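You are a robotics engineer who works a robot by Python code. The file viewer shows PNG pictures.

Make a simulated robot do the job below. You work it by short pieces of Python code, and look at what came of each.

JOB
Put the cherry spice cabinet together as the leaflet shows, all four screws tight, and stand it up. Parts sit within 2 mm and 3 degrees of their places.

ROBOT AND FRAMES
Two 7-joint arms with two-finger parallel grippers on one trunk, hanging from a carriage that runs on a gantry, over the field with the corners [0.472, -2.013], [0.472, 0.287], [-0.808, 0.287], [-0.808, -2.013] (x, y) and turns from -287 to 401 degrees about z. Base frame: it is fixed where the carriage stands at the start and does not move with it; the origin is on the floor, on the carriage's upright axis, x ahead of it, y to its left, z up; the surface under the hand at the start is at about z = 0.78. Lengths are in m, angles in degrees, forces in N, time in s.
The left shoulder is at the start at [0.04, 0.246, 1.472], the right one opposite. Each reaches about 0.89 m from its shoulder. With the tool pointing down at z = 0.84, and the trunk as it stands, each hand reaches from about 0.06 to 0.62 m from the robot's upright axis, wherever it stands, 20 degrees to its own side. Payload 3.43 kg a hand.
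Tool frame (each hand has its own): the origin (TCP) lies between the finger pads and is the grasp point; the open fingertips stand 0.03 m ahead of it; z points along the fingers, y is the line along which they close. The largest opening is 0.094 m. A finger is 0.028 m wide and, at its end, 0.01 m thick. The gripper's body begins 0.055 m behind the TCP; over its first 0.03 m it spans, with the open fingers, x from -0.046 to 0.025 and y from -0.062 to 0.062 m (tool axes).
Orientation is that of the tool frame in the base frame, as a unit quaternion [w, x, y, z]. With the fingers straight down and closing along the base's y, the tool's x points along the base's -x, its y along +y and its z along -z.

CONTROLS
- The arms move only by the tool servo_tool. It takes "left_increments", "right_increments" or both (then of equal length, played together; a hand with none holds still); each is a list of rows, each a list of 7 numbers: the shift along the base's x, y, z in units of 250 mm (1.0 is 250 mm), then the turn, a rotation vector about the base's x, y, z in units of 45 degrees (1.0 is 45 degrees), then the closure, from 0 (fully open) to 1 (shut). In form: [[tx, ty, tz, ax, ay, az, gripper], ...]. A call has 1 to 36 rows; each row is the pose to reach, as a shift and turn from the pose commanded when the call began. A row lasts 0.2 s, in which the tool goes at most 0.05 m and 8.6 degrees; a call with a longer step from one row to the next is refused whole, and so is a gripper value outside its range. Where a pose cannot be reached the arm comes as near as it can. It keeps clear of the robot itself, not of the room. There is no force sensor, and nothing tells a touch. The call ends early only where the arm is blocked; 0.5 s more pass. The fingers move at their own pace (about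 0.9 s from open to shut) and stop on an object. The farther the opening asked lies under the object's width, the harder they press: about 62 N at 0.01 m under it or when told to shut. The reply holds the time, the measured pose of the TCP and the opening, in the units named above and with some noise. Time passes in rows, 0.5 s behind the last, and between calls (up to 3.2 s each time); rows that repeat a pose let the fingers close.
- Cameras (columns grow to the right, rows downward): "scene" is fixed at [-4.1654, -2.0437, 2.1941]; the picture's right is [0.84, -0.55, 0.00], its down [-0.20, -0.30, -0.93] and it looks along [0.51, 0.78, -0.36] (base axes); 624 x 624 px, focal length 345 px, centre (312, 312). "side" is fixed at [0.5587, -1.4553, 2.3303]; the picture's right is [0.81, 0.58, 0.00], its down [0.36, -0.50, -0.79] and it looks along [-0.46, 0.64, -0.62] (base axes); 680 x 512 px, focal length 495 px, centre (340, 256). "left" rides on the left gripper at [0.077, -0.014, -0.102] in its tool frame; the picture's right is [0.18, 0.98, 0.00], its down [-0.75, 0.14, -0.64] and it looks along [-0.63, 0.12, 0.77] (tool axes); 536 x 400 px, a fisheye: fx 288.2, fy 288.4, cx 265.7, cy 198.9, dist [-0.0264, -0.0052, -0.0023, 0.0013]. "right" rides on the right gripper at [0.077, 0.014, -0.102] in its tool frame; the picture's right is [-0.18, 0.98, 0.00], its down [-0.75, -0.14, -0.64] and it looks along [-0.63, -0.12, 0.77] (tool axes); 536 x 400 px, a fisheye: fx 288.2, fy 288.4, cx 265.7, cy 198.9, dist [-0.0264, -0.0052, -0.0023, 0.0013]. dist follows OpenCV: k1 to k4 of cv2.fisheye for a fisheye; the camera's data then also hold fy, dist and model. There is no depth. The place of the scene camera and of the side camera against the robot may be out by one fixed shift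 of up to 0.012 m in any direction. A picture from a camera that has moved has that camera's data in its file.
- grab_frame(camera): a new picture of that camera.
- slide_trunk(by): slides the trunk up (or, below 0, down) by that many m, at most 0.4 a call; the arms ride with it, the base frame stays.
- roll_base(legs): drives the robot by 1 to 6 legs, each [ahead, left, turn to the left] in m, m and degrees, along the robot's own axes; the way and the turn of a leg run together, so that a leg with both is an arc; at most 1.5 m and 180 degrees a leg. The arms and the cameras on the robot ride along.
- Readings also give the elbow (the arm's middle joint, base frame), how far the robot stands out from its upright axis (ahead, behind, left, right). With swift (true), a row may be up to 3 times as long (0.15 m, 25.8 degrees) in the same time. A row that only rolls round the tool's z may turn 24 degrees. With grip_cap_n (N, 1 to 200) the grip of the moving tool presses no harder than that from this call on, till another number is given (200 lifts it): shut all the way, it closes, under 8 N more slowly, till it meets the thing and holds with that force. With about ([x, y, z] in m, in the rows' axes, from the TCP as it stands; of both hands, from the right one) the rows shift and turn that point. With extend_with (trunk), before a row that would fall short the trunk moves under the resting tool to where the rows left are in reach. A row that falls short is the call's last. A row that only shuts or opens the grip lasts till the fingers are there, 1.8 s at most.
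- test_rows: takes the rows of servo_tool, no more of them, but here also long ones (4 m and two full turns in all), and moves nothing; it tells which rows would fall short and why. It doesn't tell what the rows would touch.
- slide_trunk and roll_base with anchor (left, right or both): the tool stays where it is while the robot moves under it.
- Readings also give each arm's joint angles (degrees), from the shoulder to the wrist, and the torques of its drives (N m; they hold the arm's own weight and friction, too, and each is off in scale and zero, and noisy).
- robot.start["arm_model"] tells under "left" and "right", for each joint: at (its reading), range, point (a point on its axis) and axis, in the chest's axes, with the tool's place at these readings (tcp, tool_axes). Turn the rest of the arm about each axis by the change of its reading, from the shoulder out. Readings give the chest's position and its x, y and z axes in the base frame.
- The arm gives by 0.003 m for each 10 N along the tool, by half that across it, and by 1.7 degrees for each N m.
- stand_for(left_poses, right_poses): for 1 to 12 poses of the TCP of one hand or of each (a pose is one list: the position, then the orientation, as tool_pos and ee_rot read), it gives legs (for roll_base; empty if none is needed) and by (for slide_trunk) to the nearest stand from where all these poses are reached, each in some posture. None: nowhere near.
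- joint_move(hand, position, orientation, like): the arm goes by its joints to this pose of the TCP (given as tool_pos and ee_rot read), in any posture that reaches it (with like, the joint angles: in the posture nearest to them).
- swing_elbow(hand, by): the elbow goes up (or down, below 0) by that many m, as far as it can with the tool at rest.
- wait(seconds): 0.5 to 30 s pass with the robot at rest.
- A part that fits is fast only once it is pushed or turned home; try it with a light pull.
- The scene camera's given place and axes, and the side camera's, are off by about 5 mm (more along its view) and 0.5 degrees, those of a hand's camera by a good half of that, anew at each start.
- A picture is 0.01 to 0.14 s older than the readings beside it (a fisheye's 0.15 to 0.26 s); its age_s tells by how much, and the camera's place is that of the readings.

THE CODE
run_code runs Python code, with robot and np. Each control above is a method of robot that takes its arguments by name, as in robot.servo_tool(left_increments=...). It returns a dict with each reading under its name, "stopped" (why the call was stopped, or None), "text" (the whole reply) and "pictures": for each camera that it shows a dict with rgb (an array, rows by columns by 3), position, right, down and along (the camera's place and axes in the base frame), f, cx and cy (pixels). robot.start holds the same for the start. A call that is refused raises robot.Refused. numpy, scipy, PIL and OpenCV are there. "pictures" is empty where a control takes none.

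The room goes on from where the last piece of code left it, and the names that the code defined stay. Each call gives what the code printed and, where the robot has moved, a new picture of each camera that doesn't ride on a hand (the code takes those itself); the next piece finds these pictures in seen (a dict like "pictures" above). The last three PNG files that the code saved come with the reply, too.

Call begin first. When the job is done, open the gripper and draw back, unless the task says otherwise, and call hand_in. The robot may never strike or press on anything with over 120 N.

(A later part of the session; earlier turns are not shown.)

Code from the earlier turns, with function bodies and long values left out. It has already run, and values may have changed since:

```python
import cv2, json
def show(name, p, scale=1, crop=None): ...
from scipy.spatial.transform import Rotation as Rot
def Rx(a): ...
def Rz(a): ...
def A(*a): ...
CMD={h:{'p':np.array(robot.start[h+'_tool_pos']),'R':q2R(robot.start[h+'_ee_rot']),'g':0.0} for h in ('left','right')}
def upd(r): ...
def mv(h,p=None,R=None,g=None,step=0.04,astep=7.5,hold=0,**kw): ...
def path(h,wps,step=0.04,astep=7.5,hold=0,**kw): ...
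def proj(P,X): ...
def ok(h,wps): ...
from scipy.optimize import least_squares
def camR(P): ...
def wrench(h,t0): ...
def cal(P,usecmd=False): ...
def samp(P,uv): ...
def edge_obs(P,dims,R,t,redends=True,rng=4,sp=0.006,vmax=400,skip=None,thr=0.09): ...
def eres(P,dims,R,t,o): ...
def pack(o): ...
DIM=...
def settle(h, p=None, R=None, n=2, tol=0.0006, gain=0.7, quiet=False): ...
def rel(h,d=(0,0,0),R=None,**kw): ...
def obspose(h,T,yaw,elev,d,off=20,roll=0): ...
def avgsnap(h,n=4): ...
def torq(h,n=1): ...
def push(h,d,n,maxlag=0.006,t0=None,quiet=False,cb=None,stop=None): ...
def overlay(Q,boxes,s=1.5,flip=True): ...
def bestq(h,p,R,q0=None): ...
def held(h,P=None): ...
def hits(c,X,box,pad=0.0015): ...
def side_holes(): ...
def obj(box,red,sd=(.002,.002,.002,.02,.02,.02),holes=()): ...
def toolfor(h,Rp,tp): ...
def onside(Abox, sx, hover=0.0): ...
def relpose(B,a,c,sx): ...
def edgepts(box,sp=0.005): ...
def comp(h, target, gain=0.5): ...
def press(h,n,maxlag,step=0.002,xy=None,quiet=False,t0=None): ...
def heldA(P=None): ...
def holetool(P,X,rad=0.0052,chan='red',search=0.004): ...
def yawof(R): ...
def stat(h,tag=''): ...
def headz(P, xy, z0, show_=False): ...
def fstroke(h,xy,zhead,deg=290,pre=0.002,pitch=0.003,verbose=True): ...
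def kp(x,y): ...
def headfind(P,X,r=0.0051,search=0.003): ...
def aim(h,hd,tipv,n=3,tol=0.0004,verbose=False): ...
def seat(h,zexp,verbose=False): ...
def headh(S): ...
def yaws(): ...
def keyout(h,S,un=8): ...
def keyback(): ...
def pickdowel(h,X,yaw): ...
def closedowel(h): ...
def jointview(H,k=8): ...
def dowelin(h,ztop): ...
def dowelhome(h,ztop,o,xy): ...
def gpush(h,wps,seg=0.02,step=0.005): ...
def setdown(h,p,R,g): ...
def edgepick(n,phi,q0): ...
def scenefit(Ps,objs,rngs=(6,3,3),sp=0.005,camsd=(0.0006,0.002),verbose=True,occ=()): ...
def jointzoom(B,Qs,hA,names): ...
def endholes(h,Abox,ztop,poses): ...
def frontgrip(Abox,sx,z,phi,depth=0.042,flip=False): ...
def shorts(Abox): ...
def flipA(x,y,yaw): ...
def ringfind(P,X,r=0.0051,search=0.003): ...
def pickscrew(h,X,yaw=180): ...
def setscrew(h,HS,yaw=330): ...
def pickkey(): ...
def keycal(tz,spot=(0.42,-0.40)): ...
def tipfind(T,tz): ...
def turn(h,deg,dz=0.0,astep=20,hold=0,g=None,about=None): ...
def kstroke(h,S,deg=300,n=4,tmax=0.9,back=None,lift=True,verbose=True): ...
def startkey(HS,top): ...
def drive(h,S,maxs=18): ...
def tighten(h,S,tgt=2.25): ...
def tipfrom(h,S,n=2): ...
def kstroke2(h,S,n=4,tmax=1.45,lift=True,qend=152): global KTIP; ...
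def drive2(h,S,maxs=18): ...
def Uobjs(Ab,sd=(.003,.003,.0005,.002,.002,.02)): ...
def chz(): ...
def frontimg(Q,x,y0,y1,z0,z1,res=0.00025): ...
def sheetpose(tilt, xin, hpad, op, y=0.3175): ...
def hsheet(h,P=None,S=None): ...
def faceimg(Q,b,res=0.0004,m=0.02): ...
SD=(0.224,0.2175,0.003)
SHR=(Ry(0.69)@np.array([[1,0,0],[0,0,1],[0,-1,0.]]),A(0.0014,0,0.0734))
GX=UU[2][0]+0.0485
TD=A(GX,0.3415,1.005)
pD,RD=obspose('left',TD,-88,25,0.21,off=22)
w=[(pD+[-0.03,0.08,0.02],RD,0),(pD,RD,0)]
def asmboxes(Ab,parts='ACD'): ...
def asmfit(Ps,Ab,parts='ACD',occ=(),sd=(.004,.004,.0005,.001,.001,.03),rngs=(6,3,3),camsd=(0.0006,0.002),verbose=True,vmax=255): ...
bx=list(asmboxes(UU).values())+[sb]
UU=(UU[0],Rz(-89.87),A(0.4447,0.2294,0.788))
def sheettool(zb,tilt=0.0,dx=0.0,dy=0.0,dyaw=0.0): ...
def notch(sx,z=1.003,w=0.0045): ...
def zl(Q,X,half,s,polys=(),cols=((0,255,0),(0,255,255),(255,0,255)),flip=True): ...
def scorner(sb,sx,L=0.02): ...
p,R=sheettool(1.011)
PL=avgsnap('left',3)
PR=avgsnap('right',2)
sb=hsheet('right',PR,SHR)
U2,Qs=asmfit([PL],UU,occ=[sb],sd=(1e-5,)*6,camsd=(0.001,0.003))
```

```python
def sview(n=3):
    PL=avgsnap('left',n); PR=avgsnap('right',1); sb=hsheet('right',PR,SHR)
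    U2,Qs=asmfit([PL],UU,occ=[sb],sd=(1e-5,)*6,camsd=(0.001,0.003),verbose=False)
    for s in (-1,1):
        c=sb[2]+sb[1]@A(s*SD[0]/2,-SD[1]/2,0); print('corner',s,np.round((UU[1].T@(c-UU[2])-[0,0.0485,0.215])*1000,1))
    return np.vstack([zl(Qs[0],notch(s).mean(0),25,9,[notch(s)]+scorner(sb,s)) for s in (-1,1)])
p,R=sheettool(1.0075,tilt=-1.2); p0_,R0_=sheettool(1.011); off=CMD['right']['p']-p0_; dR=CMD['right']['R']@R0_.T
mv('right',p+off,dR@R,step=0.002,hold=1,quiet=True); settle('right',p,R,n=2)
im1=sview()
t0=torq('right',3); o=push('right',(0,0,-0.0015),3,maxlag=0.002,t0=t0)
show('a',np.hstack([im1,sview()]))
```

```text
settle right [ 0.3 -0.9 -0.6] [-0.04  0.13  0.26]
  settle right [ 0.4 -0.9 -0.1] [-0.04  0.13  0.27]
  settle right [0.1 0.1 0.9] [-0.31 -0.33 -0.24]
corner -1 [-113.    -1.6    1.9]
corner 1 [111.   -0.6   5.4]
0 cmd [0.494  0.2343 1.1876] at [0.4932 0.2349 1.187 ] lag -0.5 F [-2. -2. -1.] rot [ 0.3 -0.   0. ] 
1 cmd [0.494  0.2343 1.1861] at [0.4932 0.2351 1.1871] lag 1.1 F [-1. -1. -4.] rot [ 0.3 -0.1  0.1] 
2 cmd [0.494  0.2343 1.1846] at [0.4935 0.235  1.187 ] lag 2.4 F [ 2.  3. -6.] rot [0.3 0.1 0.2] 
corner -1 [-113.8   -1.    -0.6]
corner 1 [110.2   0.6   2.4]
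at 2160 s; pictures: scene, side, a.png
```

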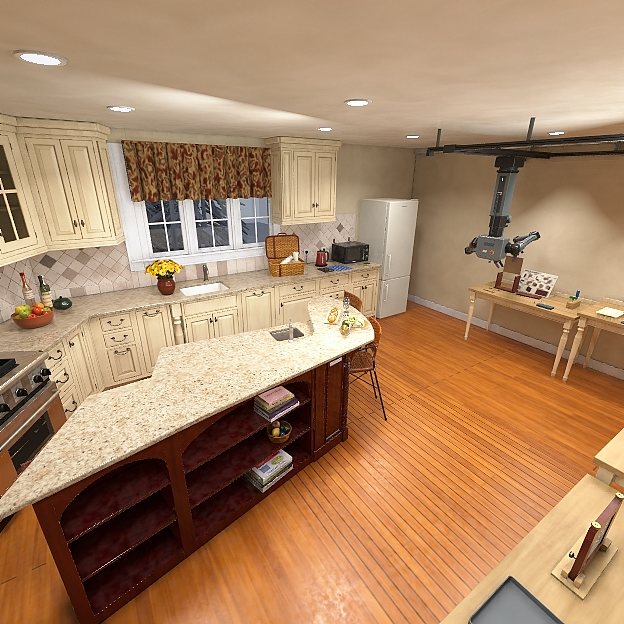

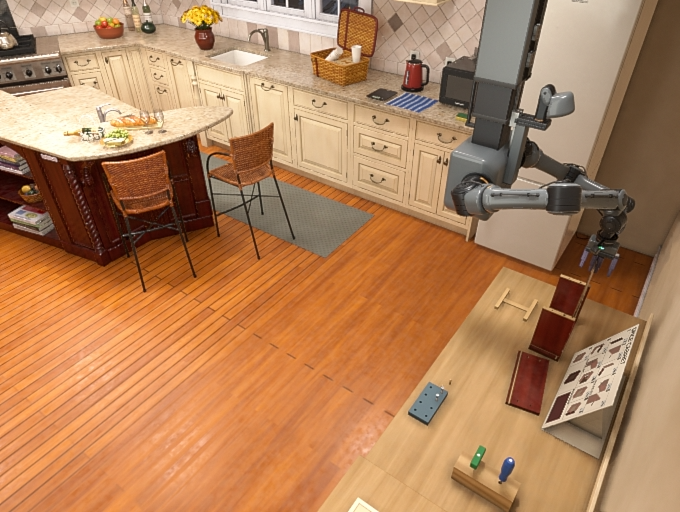

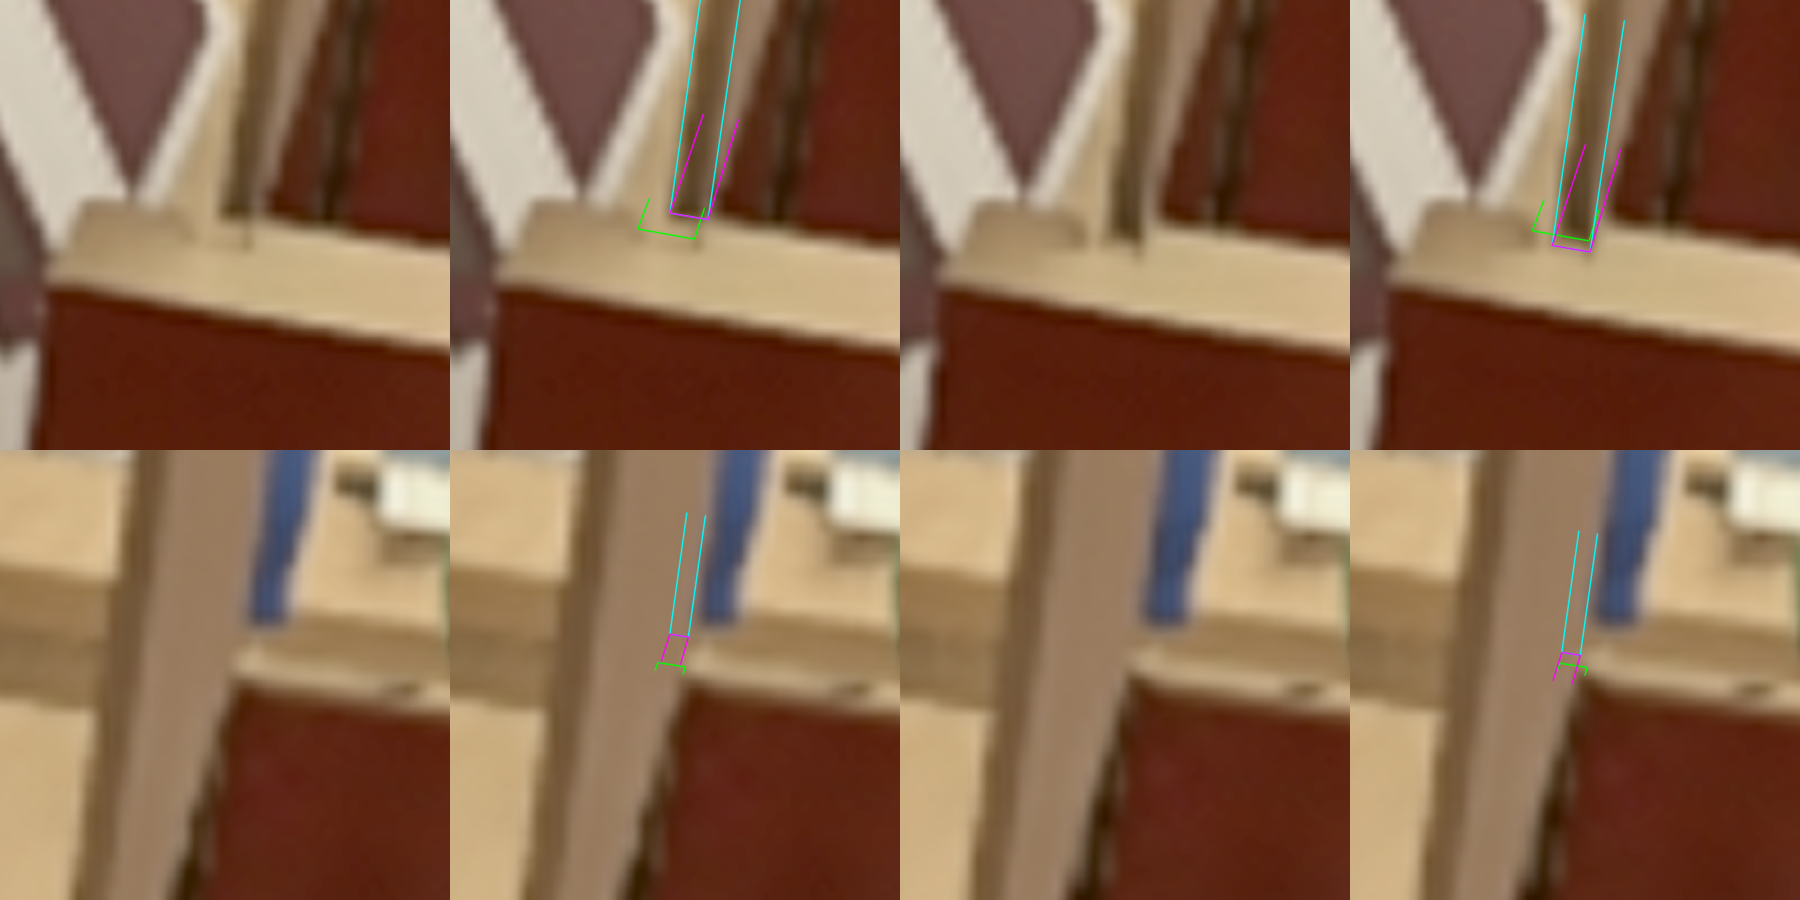

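```python
def corners(n=2):
    out=[]
    for i in range(n):
        upd(robot.wait(seconds=0.5)); sb=hsheet('right',None,SHR)
        out.append([UU[1].T@(sb[2]+sb[1]@A(s*SD[0]/2,-SD[1]/2,0)-UU[2])-[s*0.112,0.0485,0.215] for s in (-1,1)])
    return np.mean(out,0)
rel('right',(0.0008,-0.001,0.0045),R=Rz(-0.25),quiet=True,hold=1)
for i in range(3):
    c=corners(); print(np.round(c*1000,1).tolist())
    d=-(UU[1]@(c.mean(0)*[1,1,0]-[0.0003,0,0]))
    if np.abs(d).max()<0.0004: break
    rel('right',d*0.8,quiet=True)
im1=sview()
o=push('right',(0,0,-0.0015),6,maxlag=0.002,t0=t0)
show('a',np.hstack([im1,sview()]))
```

```text
[[2.0, 1.0, 0.0], [2.0, 0.4, 5.5]]
[[0.1, -0.8, 1.3], [0.0, -1.3, 6.5]]
[[-0.6, -0.5, -0.4], [-0.7, -1.1, 5.1]]
corner -1 [-111.     0.6    0.4]
corner 1 [112.9   0.1   5.8]
0 cmd [0.4957 0.2337 1.1876] at [0.4956 0.2337 1.1877] lag 0.1 F [ 1.  1. -4.] rot [ 0.1 -0.2 -0.1] 
1 cmd [0.4957 0.2337 1.1861] at [0.4958 0.2348 1.1853] lag -0.7 F [ 0.  1. -5.] rot [ 0.5 -0.2  0. ] 
2 cmd [0.4957 0.2337 1.1846] at [0.4957 0.2319 1.1875] lag 2.9 F [-2.  0. -6.] rot [ 0.6 -0.1 -0. ] 
corner -1 [-112.     1.8    1.2]
corner 1 [111.9   1.6   3.5]
at 2169 s; pictures: scene, side, a.png
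```

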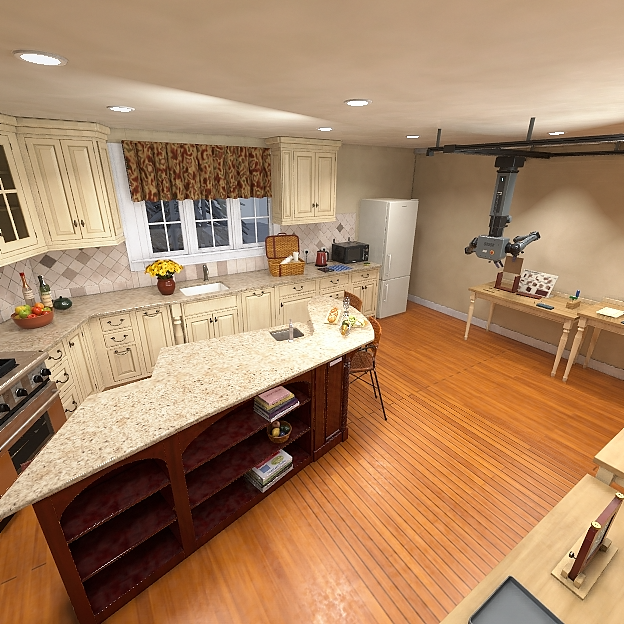

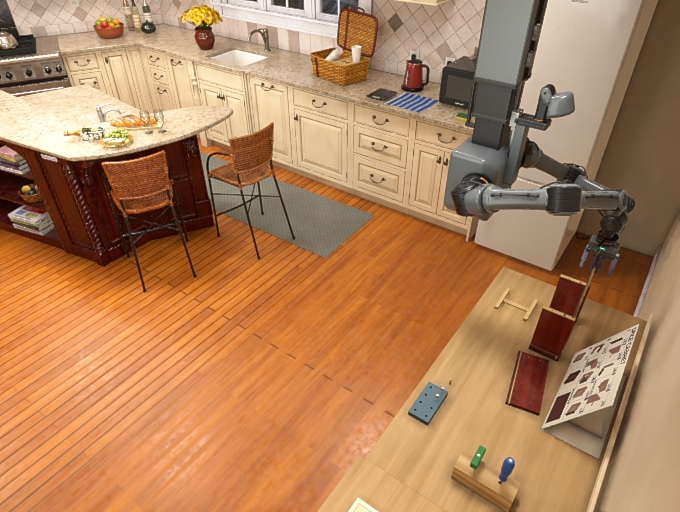

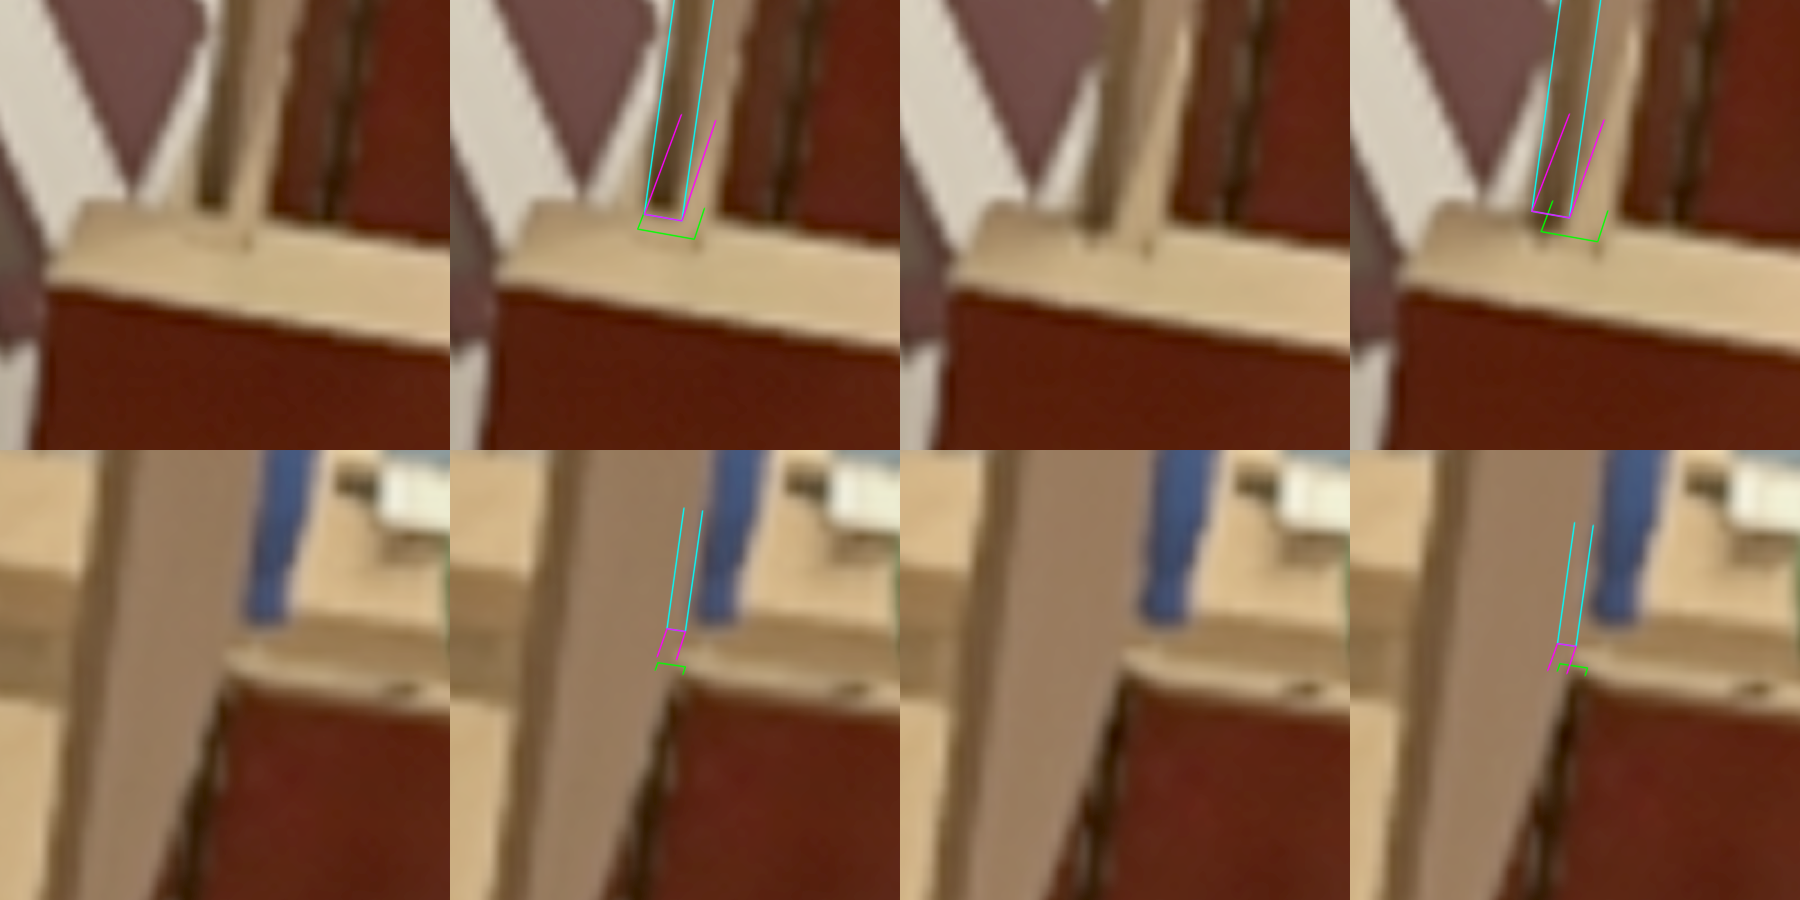

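```python
rel('right',(0,0,0.0008),quiet=True)
for i in range(8):
    rel('right',(-0.0005,0,0),quiet=True); c=corners(1); w_=wrench('right',t0); print(i,np.round(c*1000,1).tolist(),np.round(w_[:3]),np.round(w_[3:],2))
    if c[0,1]<0.0002 or c[0,2]<-0.0015: break
show('a',sview())
```

```text
0 [[-0.4, 1.5, 0.6], [-0.4, 0.9, 2.5]] [-3. -1. -4.] [ 0.27 -0.6  -0.06]
1 [[-0.6, 2.0, 0.2], [-0.6, 1.3, 2.0]] [-2. -2. -4.] [ 0.24 -0.42 -0.01]
2 [[-0.5, 1.7, 0.1], [-0.6, 1.0, 2.0]] [-2. -2. -3.] [-0.22 -0.4   0.04]
3 [[-1.8, 2.4, 0.1], [-1.8, 1.3, 1.9]] [-2. -0. -4.] [-0.24 -0.13  0.04]
4 [[-1.5, 1.4, 1.2], [-1.5, 0.2, 3.3]] [-2.  0. -4.] [-0.47 -0.    0.13]
5 [[-1.7, 1.6, -0.1], [-1.7, 0.2, 2.2]] [-2.  0. -4.] [-0.36 -0.02  0.15]
6 [[2.0, -1.2, -3.4], [2.0, -2.2, 1.6]] [0. 1. 1.] [-0.55  0.35  0.19]
corner -1 [-110.    -1.1   -3.3]
corner 1 [113.9  -2.1   1.7]
at 2177 s; pictures: scene, side, a.png
```

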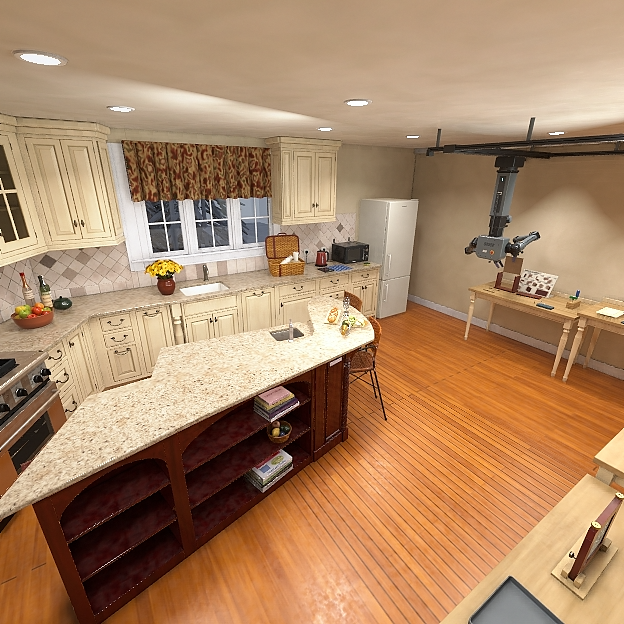

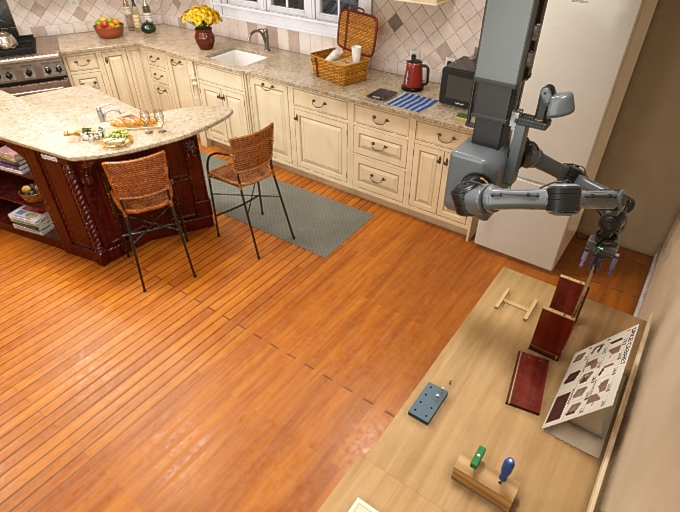

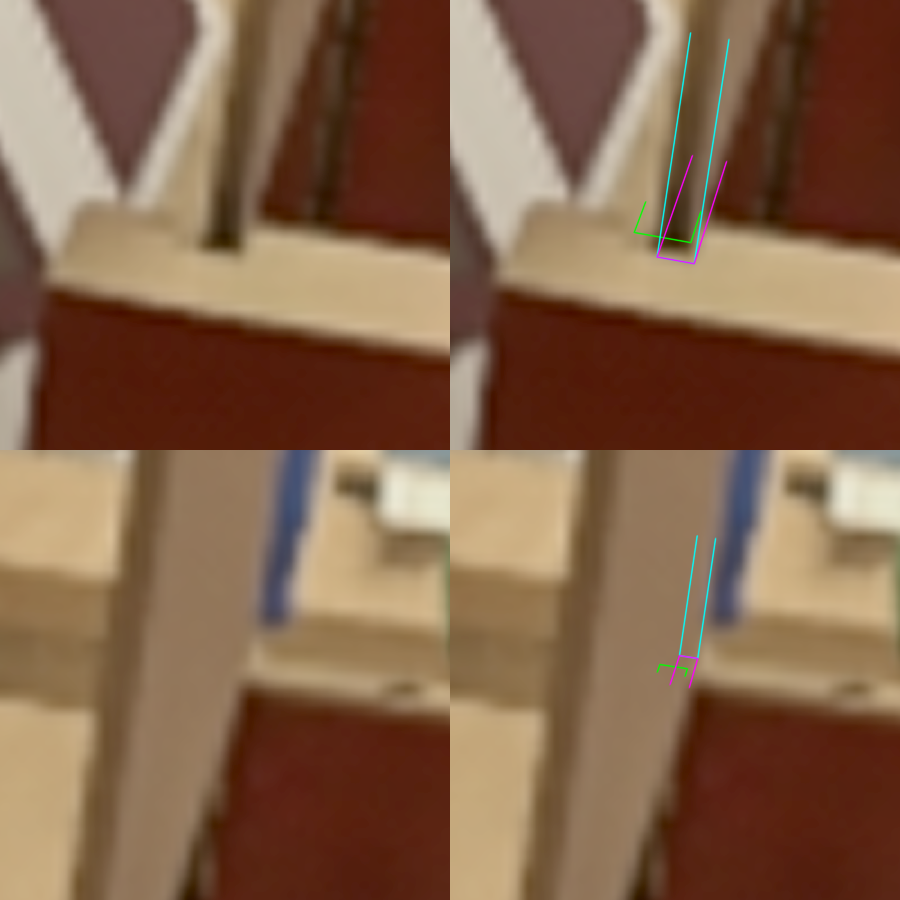

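```python
rel('right',(0.0015,0.0015,0.0),quiet=True)
for i in range(4):
    c=corners(2); print(np.round(c*1000,1).tolist())
    d=-(UU[1]@(c[1]*[1,1,0]-[-0.0004,0,0]))
    if np.abs(d).max()<0.0006: break
    rel('right',d*0.6,quiet=True)
def cb(): return np.round(corners(1)*1000,1).tolist()
o=push('right',(0,0,-0.001),6,maxlag=0.0018,t0=t0,cb=cb)
show('a',sview())
```

```text
[[0.1, -1.2, -2.6], [0.0, -1.6, 2.2]]
[[-0.6, 0.3, -2.5], [-0.7, -0.1, 2.4]]
0 cmd [0.4947 0.2354 1.1844] at [0.4933 0.235  1.1831] lag -1.2 F [-2. -2. -0.] rot [-0.  -0.1 -0.1] [[-1.1, -0.4, -4.3], [-1.2, -1.1, 0.5]]
1 cmd [0.4947 0.2354 1.1834] at [0.4933 0.2351 1.1831] lag -0.2 F [ 3.  3. -1.] rot [-0.1 -0.2 -0.1] [[-0.8, -0.5, -4.9], [-0.9, -1.1, 0.5]]
2 cmd [0.4947 0.2354 1.1824] at [0.4934 0.2354 1.1824] lag 0.0 F [ 2.  1. -3.] rot [-0.3 -0.2 -0.1] [[-0.6, -0.1, -5.6], [-0.7, -0.7, 0.2]]
3 cmd [0.4947 0.2354 1.1814] at [0.4945 0.2357 1.1822] lag 0.8 F [-1. -3. -5.] rot [-0.3 -0.1 -0.1] [[-0.5, 0.5, -6.2], [-0.6, 0.1, 0.2]]
4 cmd [0.4947 0.2354 1.1804] at [0.4945 0.2359 1.182 ] lag 1.7 F [ 3. -0. -7.] rot [-0.4 -0.1 -0.1] [[-0.9, 0.5, -6.8], [-1.0, -0.1, 0.1]]
5 cmd [0.4947 0.2354 1.1794] at [0.4942 0.2364 1.1816] lag 2.3 F [-2. -5. -8.] rot [-0.7 -0.1 -0.1] [[-0.1, 0.3, -7.1], [-0.2, -0.2, 0.5]]
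corner -1 [-112.     0.3   -7.1]
corner 1 [111.9  -0.2   0.5]
at 2187 s; pictures: scene, side, a.png
```

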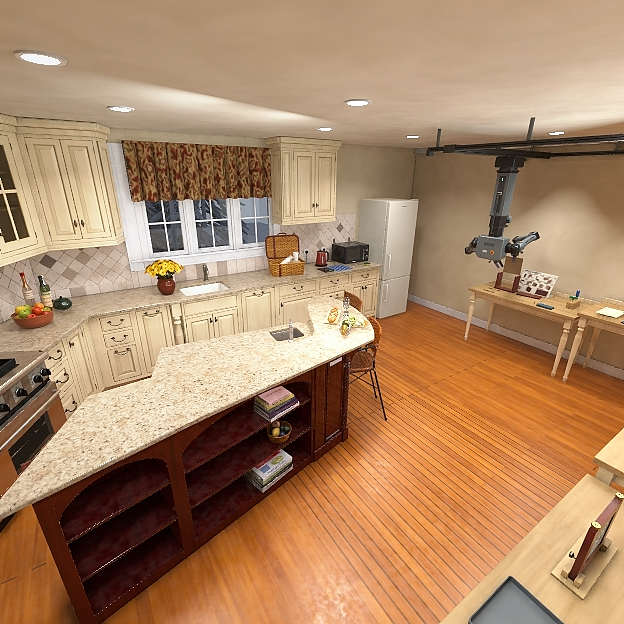

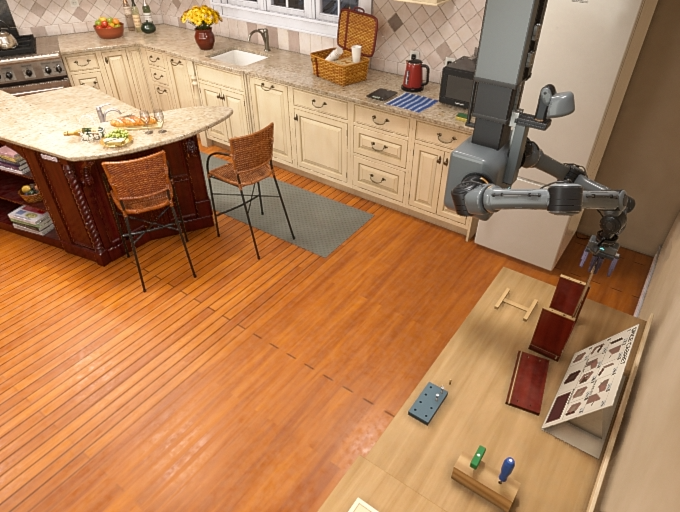

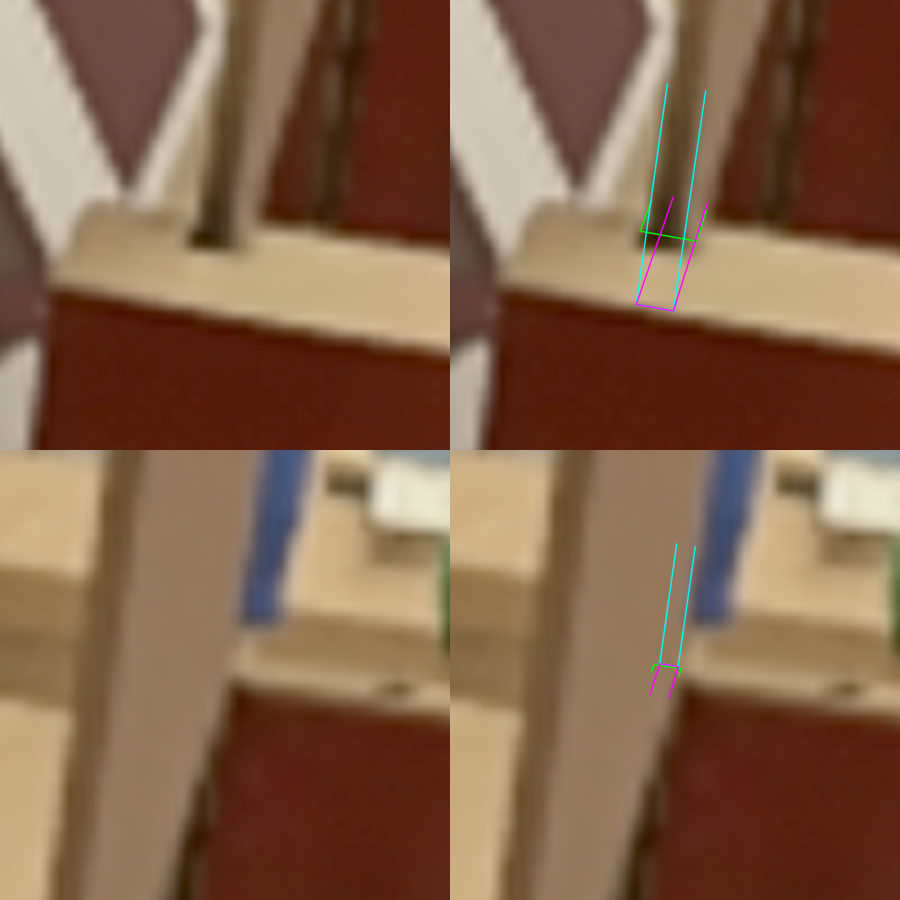

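```python
def swing(deg,piv,h='right',d=(0,0,0)):
    c=CMD[h]; Rr_=Rz(deg); mv(h,piv+Rr_@(c['p']-piv)+np.array(d),Rr_@c['R'],quiet=True)
pivD=notch(-1).mean(0)
rel('right',(0,0,0.0012),quiet=True); tot=0
for i in range(7):
    swing(0.15,pivD); tot+=0.15; c=corners(1); w_=wrench('right',t0); print(i,np.round(c*1000,1).tolist(),np.round(w_[:3]),np.round(w_[3:],2))
    if c[1,2]<-0.001 or c[1,1]>0.0018: break
show('a',sview())
```

```text
0 [[-0.3, 0.6, -6.6], [-0.4, 0.3, 0.0]] [-0. -2. -4.] [ 0.37 -0.34  0.04]
1 [[-0.3, 0.6, -6.6], [-0.4, 0.3, 0.0]] [ 0. -2. -5.] [ 0.28 -0.23  0.03]
2 [[-0.1, 0.9, -6.5], [-0.2, 1.2, 0.5]] [ 1. -3. -6.] [ 0.29 -0.42  0.27]
3 [[-0.0, 0.9, -6.5], [-0.2, 1.2, 0.5]] [ 1. -2. -6.] [ 0.14 -0.31  0.25]
4 [[0.0, 0.9, -6.6], [-0.1, 1.2, 0.4]] [ 0. -3. -6.] [ 0.39 -0.48  0.21]
5 [[1.2, 0.7, -7.1], [1.1, 2.2, -0.2]] [ 2. -2. -7.] [ 0.22 -0.25  0.28]
corner -1 [-110.8    0.7   -7.1]
corner 1 [113.1   2.2  -0.2]
at 2194 s; pictures: scene, side, a.png
```

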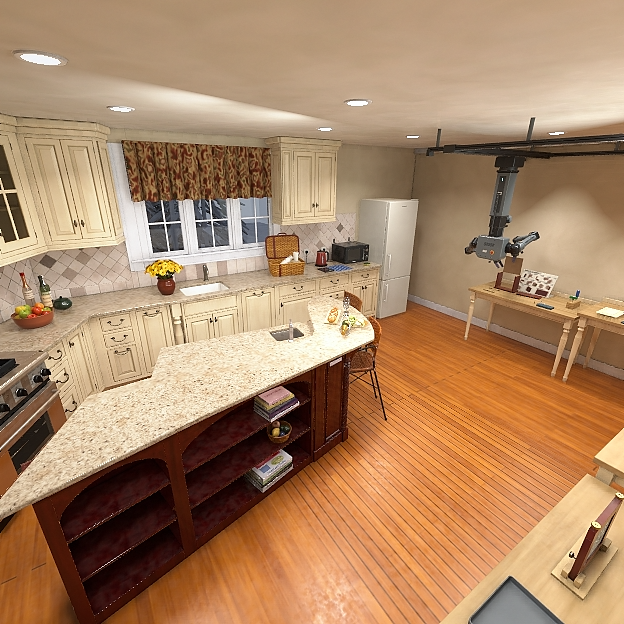

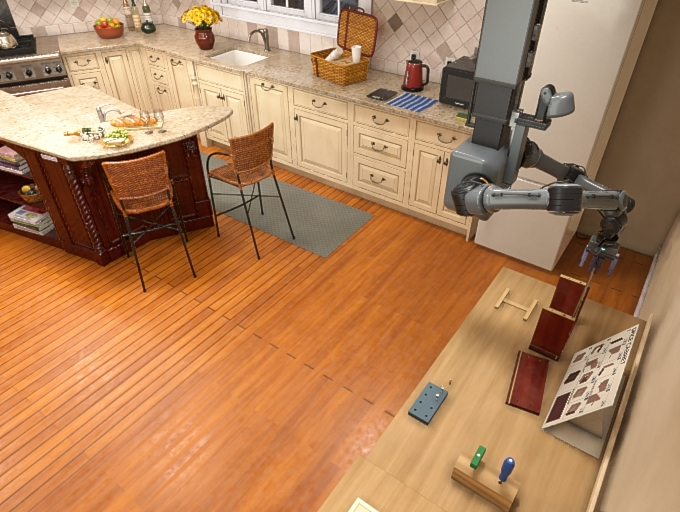

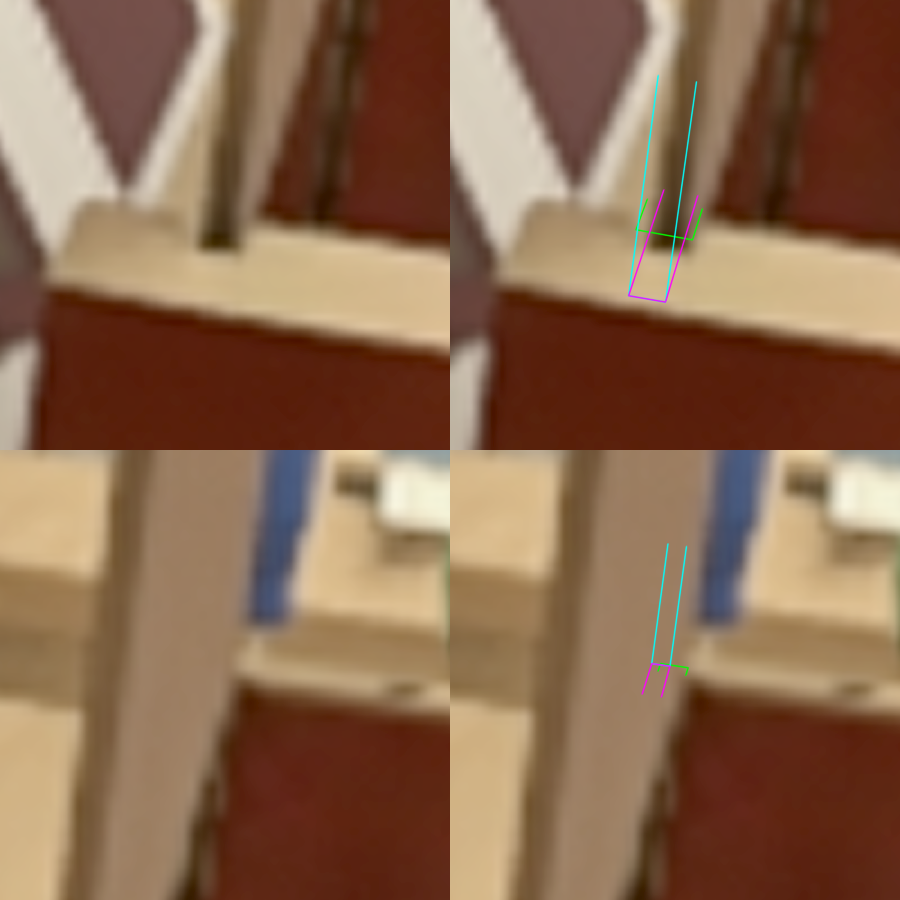

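```python
def rotabout(Rr_,piv,d=(0,0,0),h='right',**kw):
    c=CMD[h]; mv(h,piv+Rr_@(c['p']-piv)+np.array(d),Rr_@c['R'],quiet=True,**kw)
rotabout(Rz(-0.45)@Rx(-1.1),pivD,hold=1,astep=0.4)
print(np.round(corners(2)*1000,1).tolist(),np.round(wrench('right',t0),2))
show('a',sview())
```

```text
[[-1.4, 0.5, -6.7], [-1.6, 2.5, 1.5]] [-0.22 -0.18  0.39 -0.04 -0.05  0.01]
corner -1 [-113.4    0.5   -6.8]
corner 1 [110.4   2.6   1.5]
at 2197 s; pictures: scene, side, a.png
```

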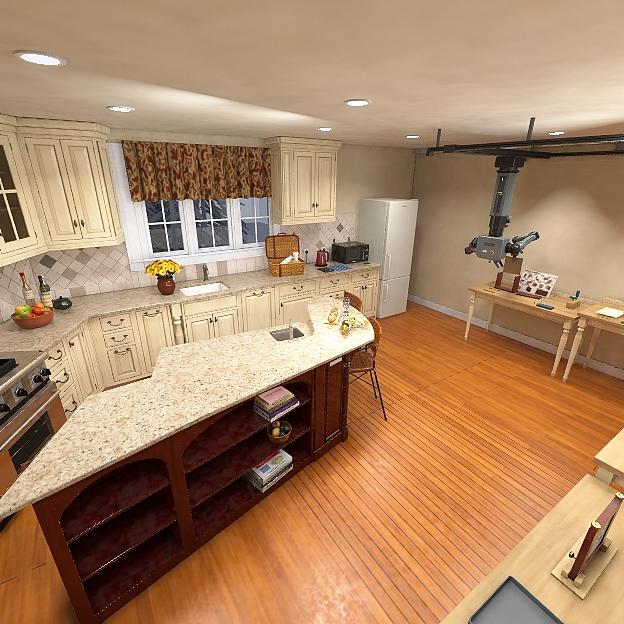

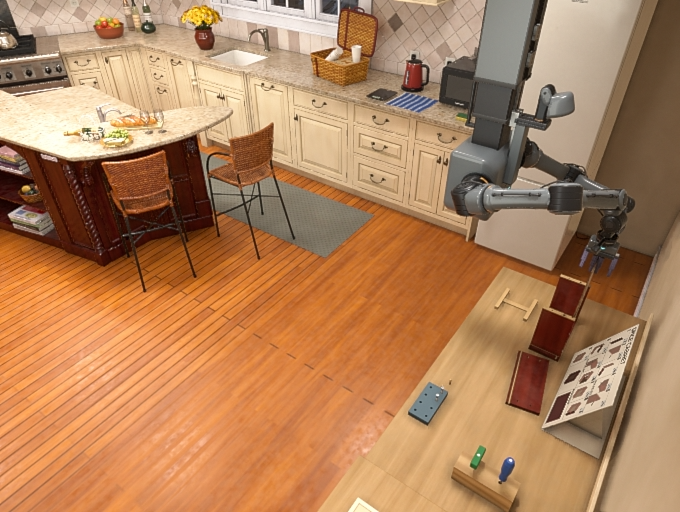

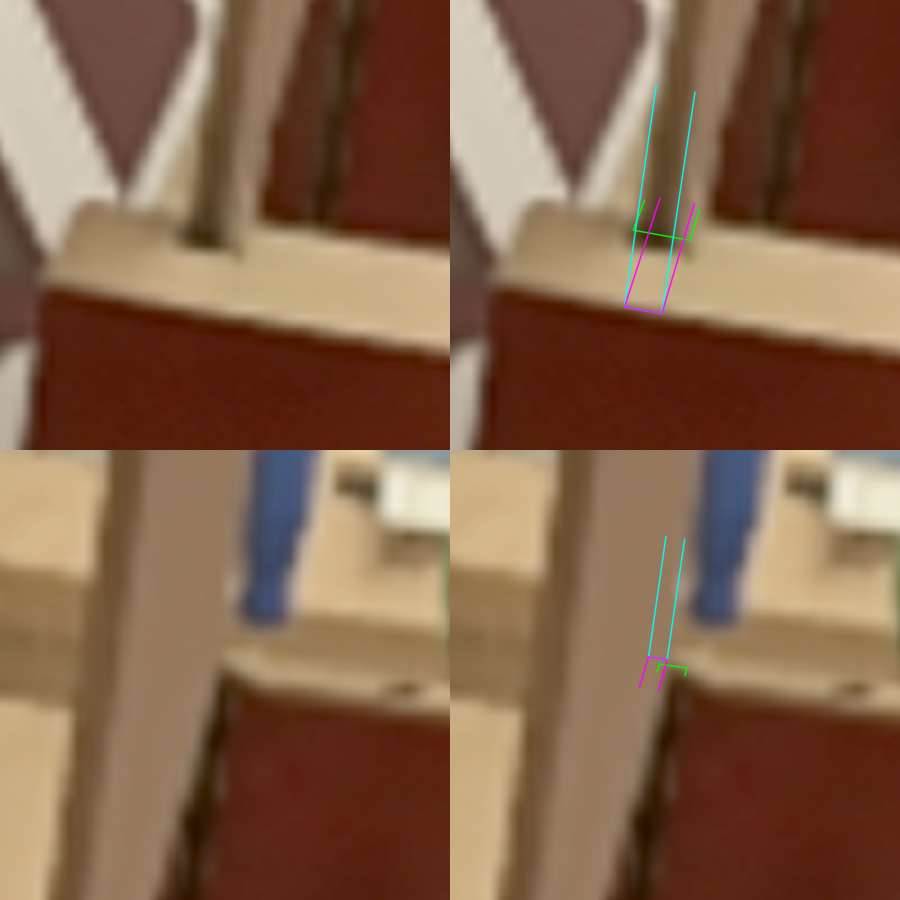

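```python
for i in range(6):
    swing(-0.15,pivD); c=corners(1); print(i,np.round(c*1000,1).tolist())
    if c[1,1]<0.0014: break
show('a',sview())
```

```text
0 [[-1.4, 0.5, -6.8], [-1.6, 2.6, 1.5]]
1 [[-0.6, 0.1, -8.4], [-0.8, 0.1, 1.1]]
corner -1 [-112.6    0.1   -8.4]
corner 1 [111.2   0.1   1.2]
at 2200 s; pictures: scene, side, a.png
```

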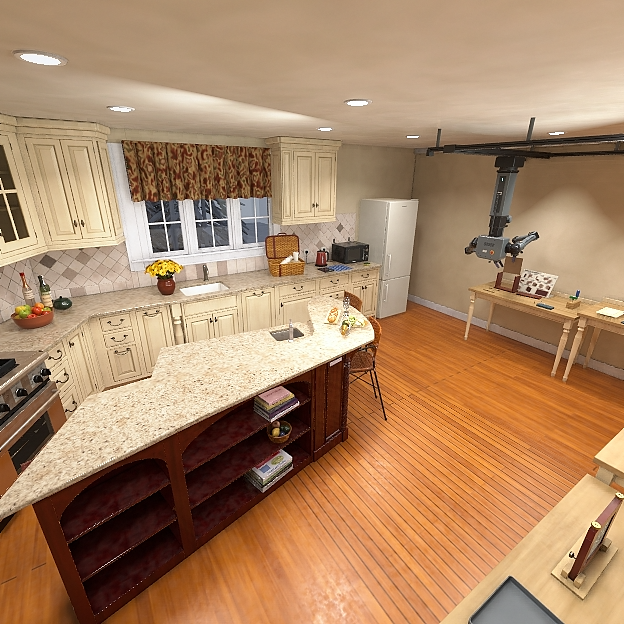

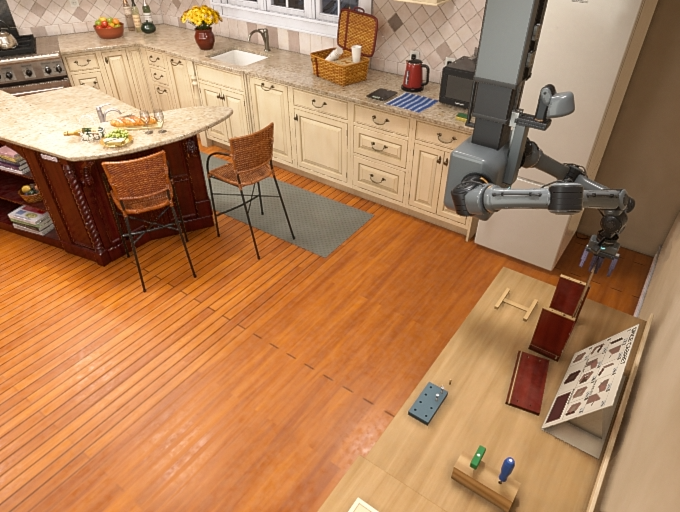

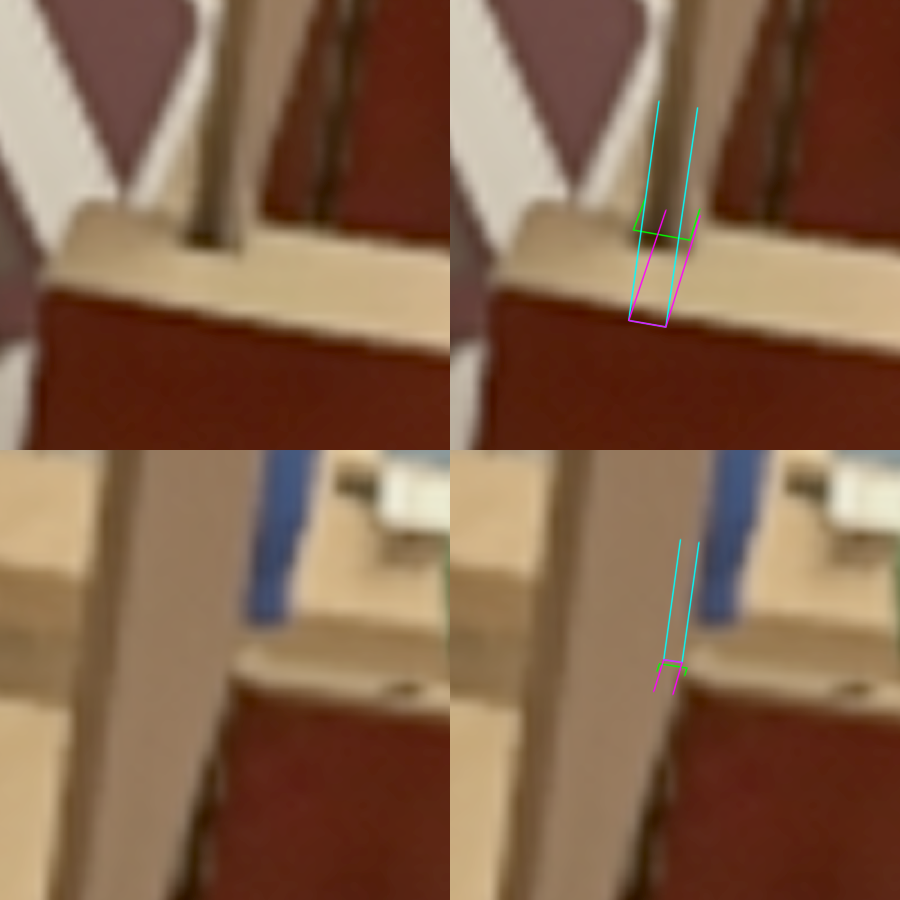

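```python
def trydown(n=5):
    for k in range(n):
        p0=CMD['right']['p'].copy()
        rel('right',(0,0,-0.004),step=0.002,quiet=True); c=corners(1); w_=wrench('right',t0); print(k,'down',np.round(c*1000,1).tolist(),np.round(w_[:3]))
        if c[1,2]<-0.0014: return True
        err=c[1,1]-0.0007
        rel('right',(0,0,0.004),step=0.002,quiet=True); swing(float(np.clip(-err/0.224*57*0.5,-0.2,0.2)),pivD); c=corners(1); print('   up',np.round(c*1000,1).tolist())
    return False
print(trydown())
show('a',sview())
```

```text
0 down [[0.3, 0.3, -10.3], [0.0, 0.3, 0.9]] [-1. -2. -4.]
   up [[-2.5, 0.6, -8.7], [-2.7, 0.6, 0.1]]
1 down [[-0.3, 0.8, -11.6], [-0.5, 0.7, -3.1]] [-0.  0. -0.]
True
corner -1 [-112.3    0.8  -11.6]
corner 1 [111.5   0.7  -3.1]
at 2205 s; pictures: scene, side, a.png
```

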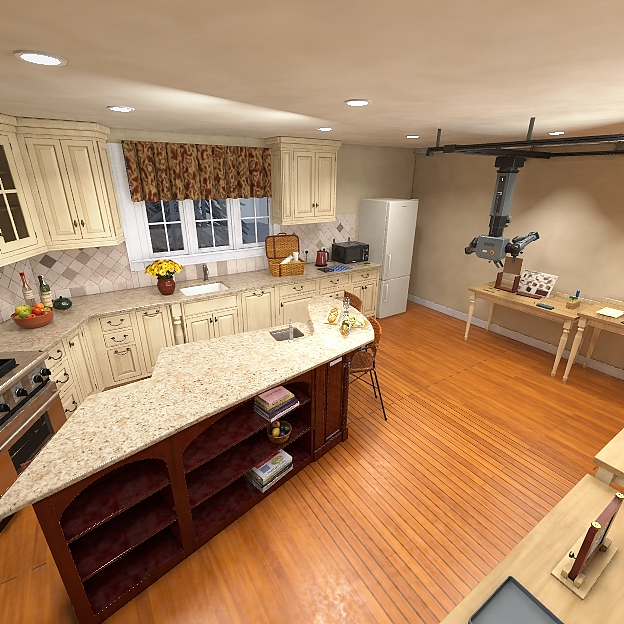

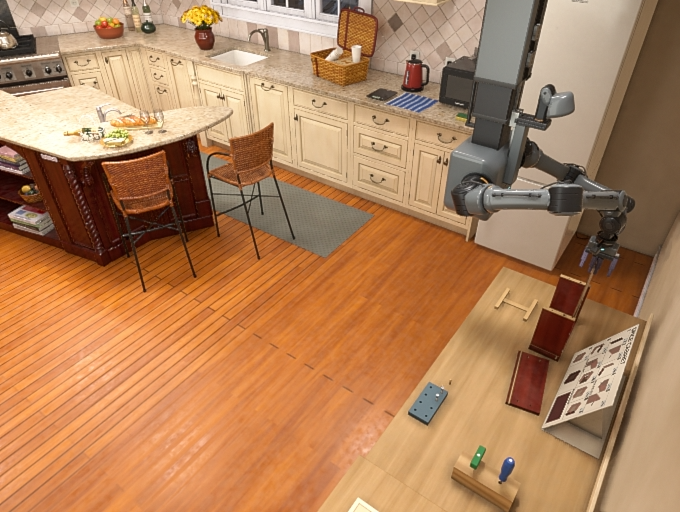

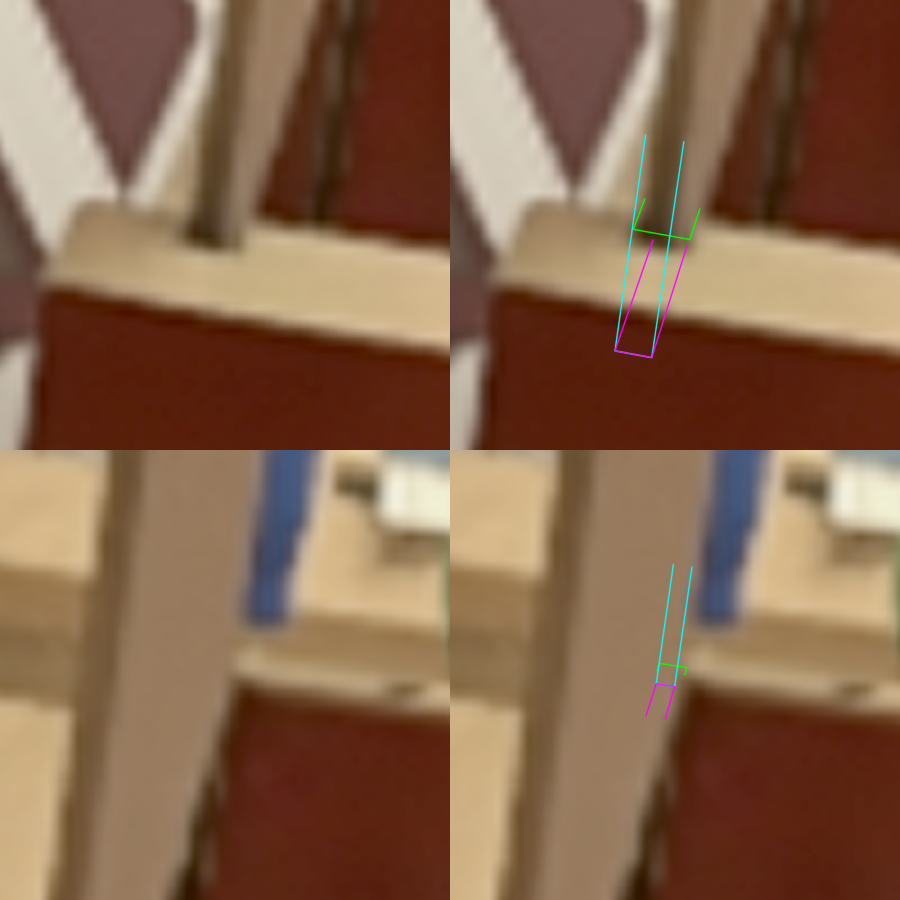

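```python
rel('right',(0,0,-0.006),step=0.002,quiet=True); print(cb(),np.round(wrench('right',t0)[:3]))
cm=CMD['right']; print('cmd now',cm['p'],yawof(cm['R']))
pa,Ra=sheettool(0.985,tilt=0,dx=0.0003,dyaw=0.05)
mv('right',pa,Ra,step=0.002,astep=0.4,hold=1,quiet=True); print(cb(),np.round(wrench('right',t0)[:3]))
o=push('right',(0,0,-0.01),9,maxlag=0.003,t0=t0,cb=cb)
show('a',sview())
```

```text
[[-1.0, 0.3, -17.1], [-1.2, 0.6, -8.6]] [-0. -0.  0.]
cmd now [0.4951 0.2389 1.1725] 90.3029841596557
[[-0.6, -0.8, -18.4], [-0.6, -0.2, -18.3]] [-3. -3.  0.]
0 cmd [0.4935 0.23   1.1572] at [0.4929 0.2315 1.1564] lag -0.7 F [-3. -2. -1.] rot [ 0.  -0.   0.1] [[-1.5, -0.6, -28.9], [-1.5, -0.0, -29.0]]
1 cmd [0.4935 0.23   1.1472] at [0.4926 0.2306 1.1462] lag -1.0 F [-3. -3. -1.] rot [ 0.1 -0.1  0.1] [[-0.7, -0.5, -38.9], [-0.7, -0.0, -39.1]]
2 cmd [0.4935 0.23   1.1372] at [0.4936 0.2304 1.1362] lag -0.9 F [-1. -2. -1.] rot [ 0.1  0.  -0. ] [[-0.6, 0.3, -48.8], [-0.6, 0.4, -49.1]]
3 cmd [0.4935 0.23   1.1272] at [0.4933 0.2308 1.1262] lag -1.0 F [-4. -3.  0.] rot [-0.  0.  0.] [[-0.7, -0.1, -59.1], [-0.7, 0.2, -59.0]]
4 cmd [0.4935 0.23   1.1172] at [0.4923 0.2303 1.1173] lag 0.1 F [-3. -3. -0.] rot [ 0.  -0.1  0. ] [[-0.4, -1.0, -67.9], [-0.4, -0.6, -67.9]]
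5 cmd [0.4935 0.23   1.1072] at [0.4923 0.2315 1.1081] lag 0.9 F [-6. -4.  0.] rot [-0.  -0.1  0. ] [[-1.4, -0.7, -77.3], [-1.4, -0.5, -77.1]]
6 cmd [0.4935 0.23   1.0972] at [0.4924 0.2313 1.0966] lag -0.6 F [-5. -4.  0.] rot [ 0.3 -0.1  0.1] [[-2.1, -0.6, -87.9], [-2.1, -0.1, -89.2]]
7 cmd [0.4935 0.23   1.0872] at [0.4923 0.2307 1.0873] lag 0.1 F [-5. -3.  1.] rot [ 0.3 -0.1  0.1] [[-1.5, -1.0, -97.5], [-1.5, -0.4, -98.4]]
8 cmd [0.4935 0.23   1.0772] at [0.4933 0.2312 1.0767] lag -0.4 F [-3. -2. -0.] rot [ 0.2 -0.1  0.1] [[-1.7, 0.0, -108.2], [-1.7, 0.5, -108.9]]
corner -1 [-113.7    0.  -108.2]
corner 1 [ 110.3    0.5 -108.9]
at 2219 s; pictures: scene, side, a.png
```

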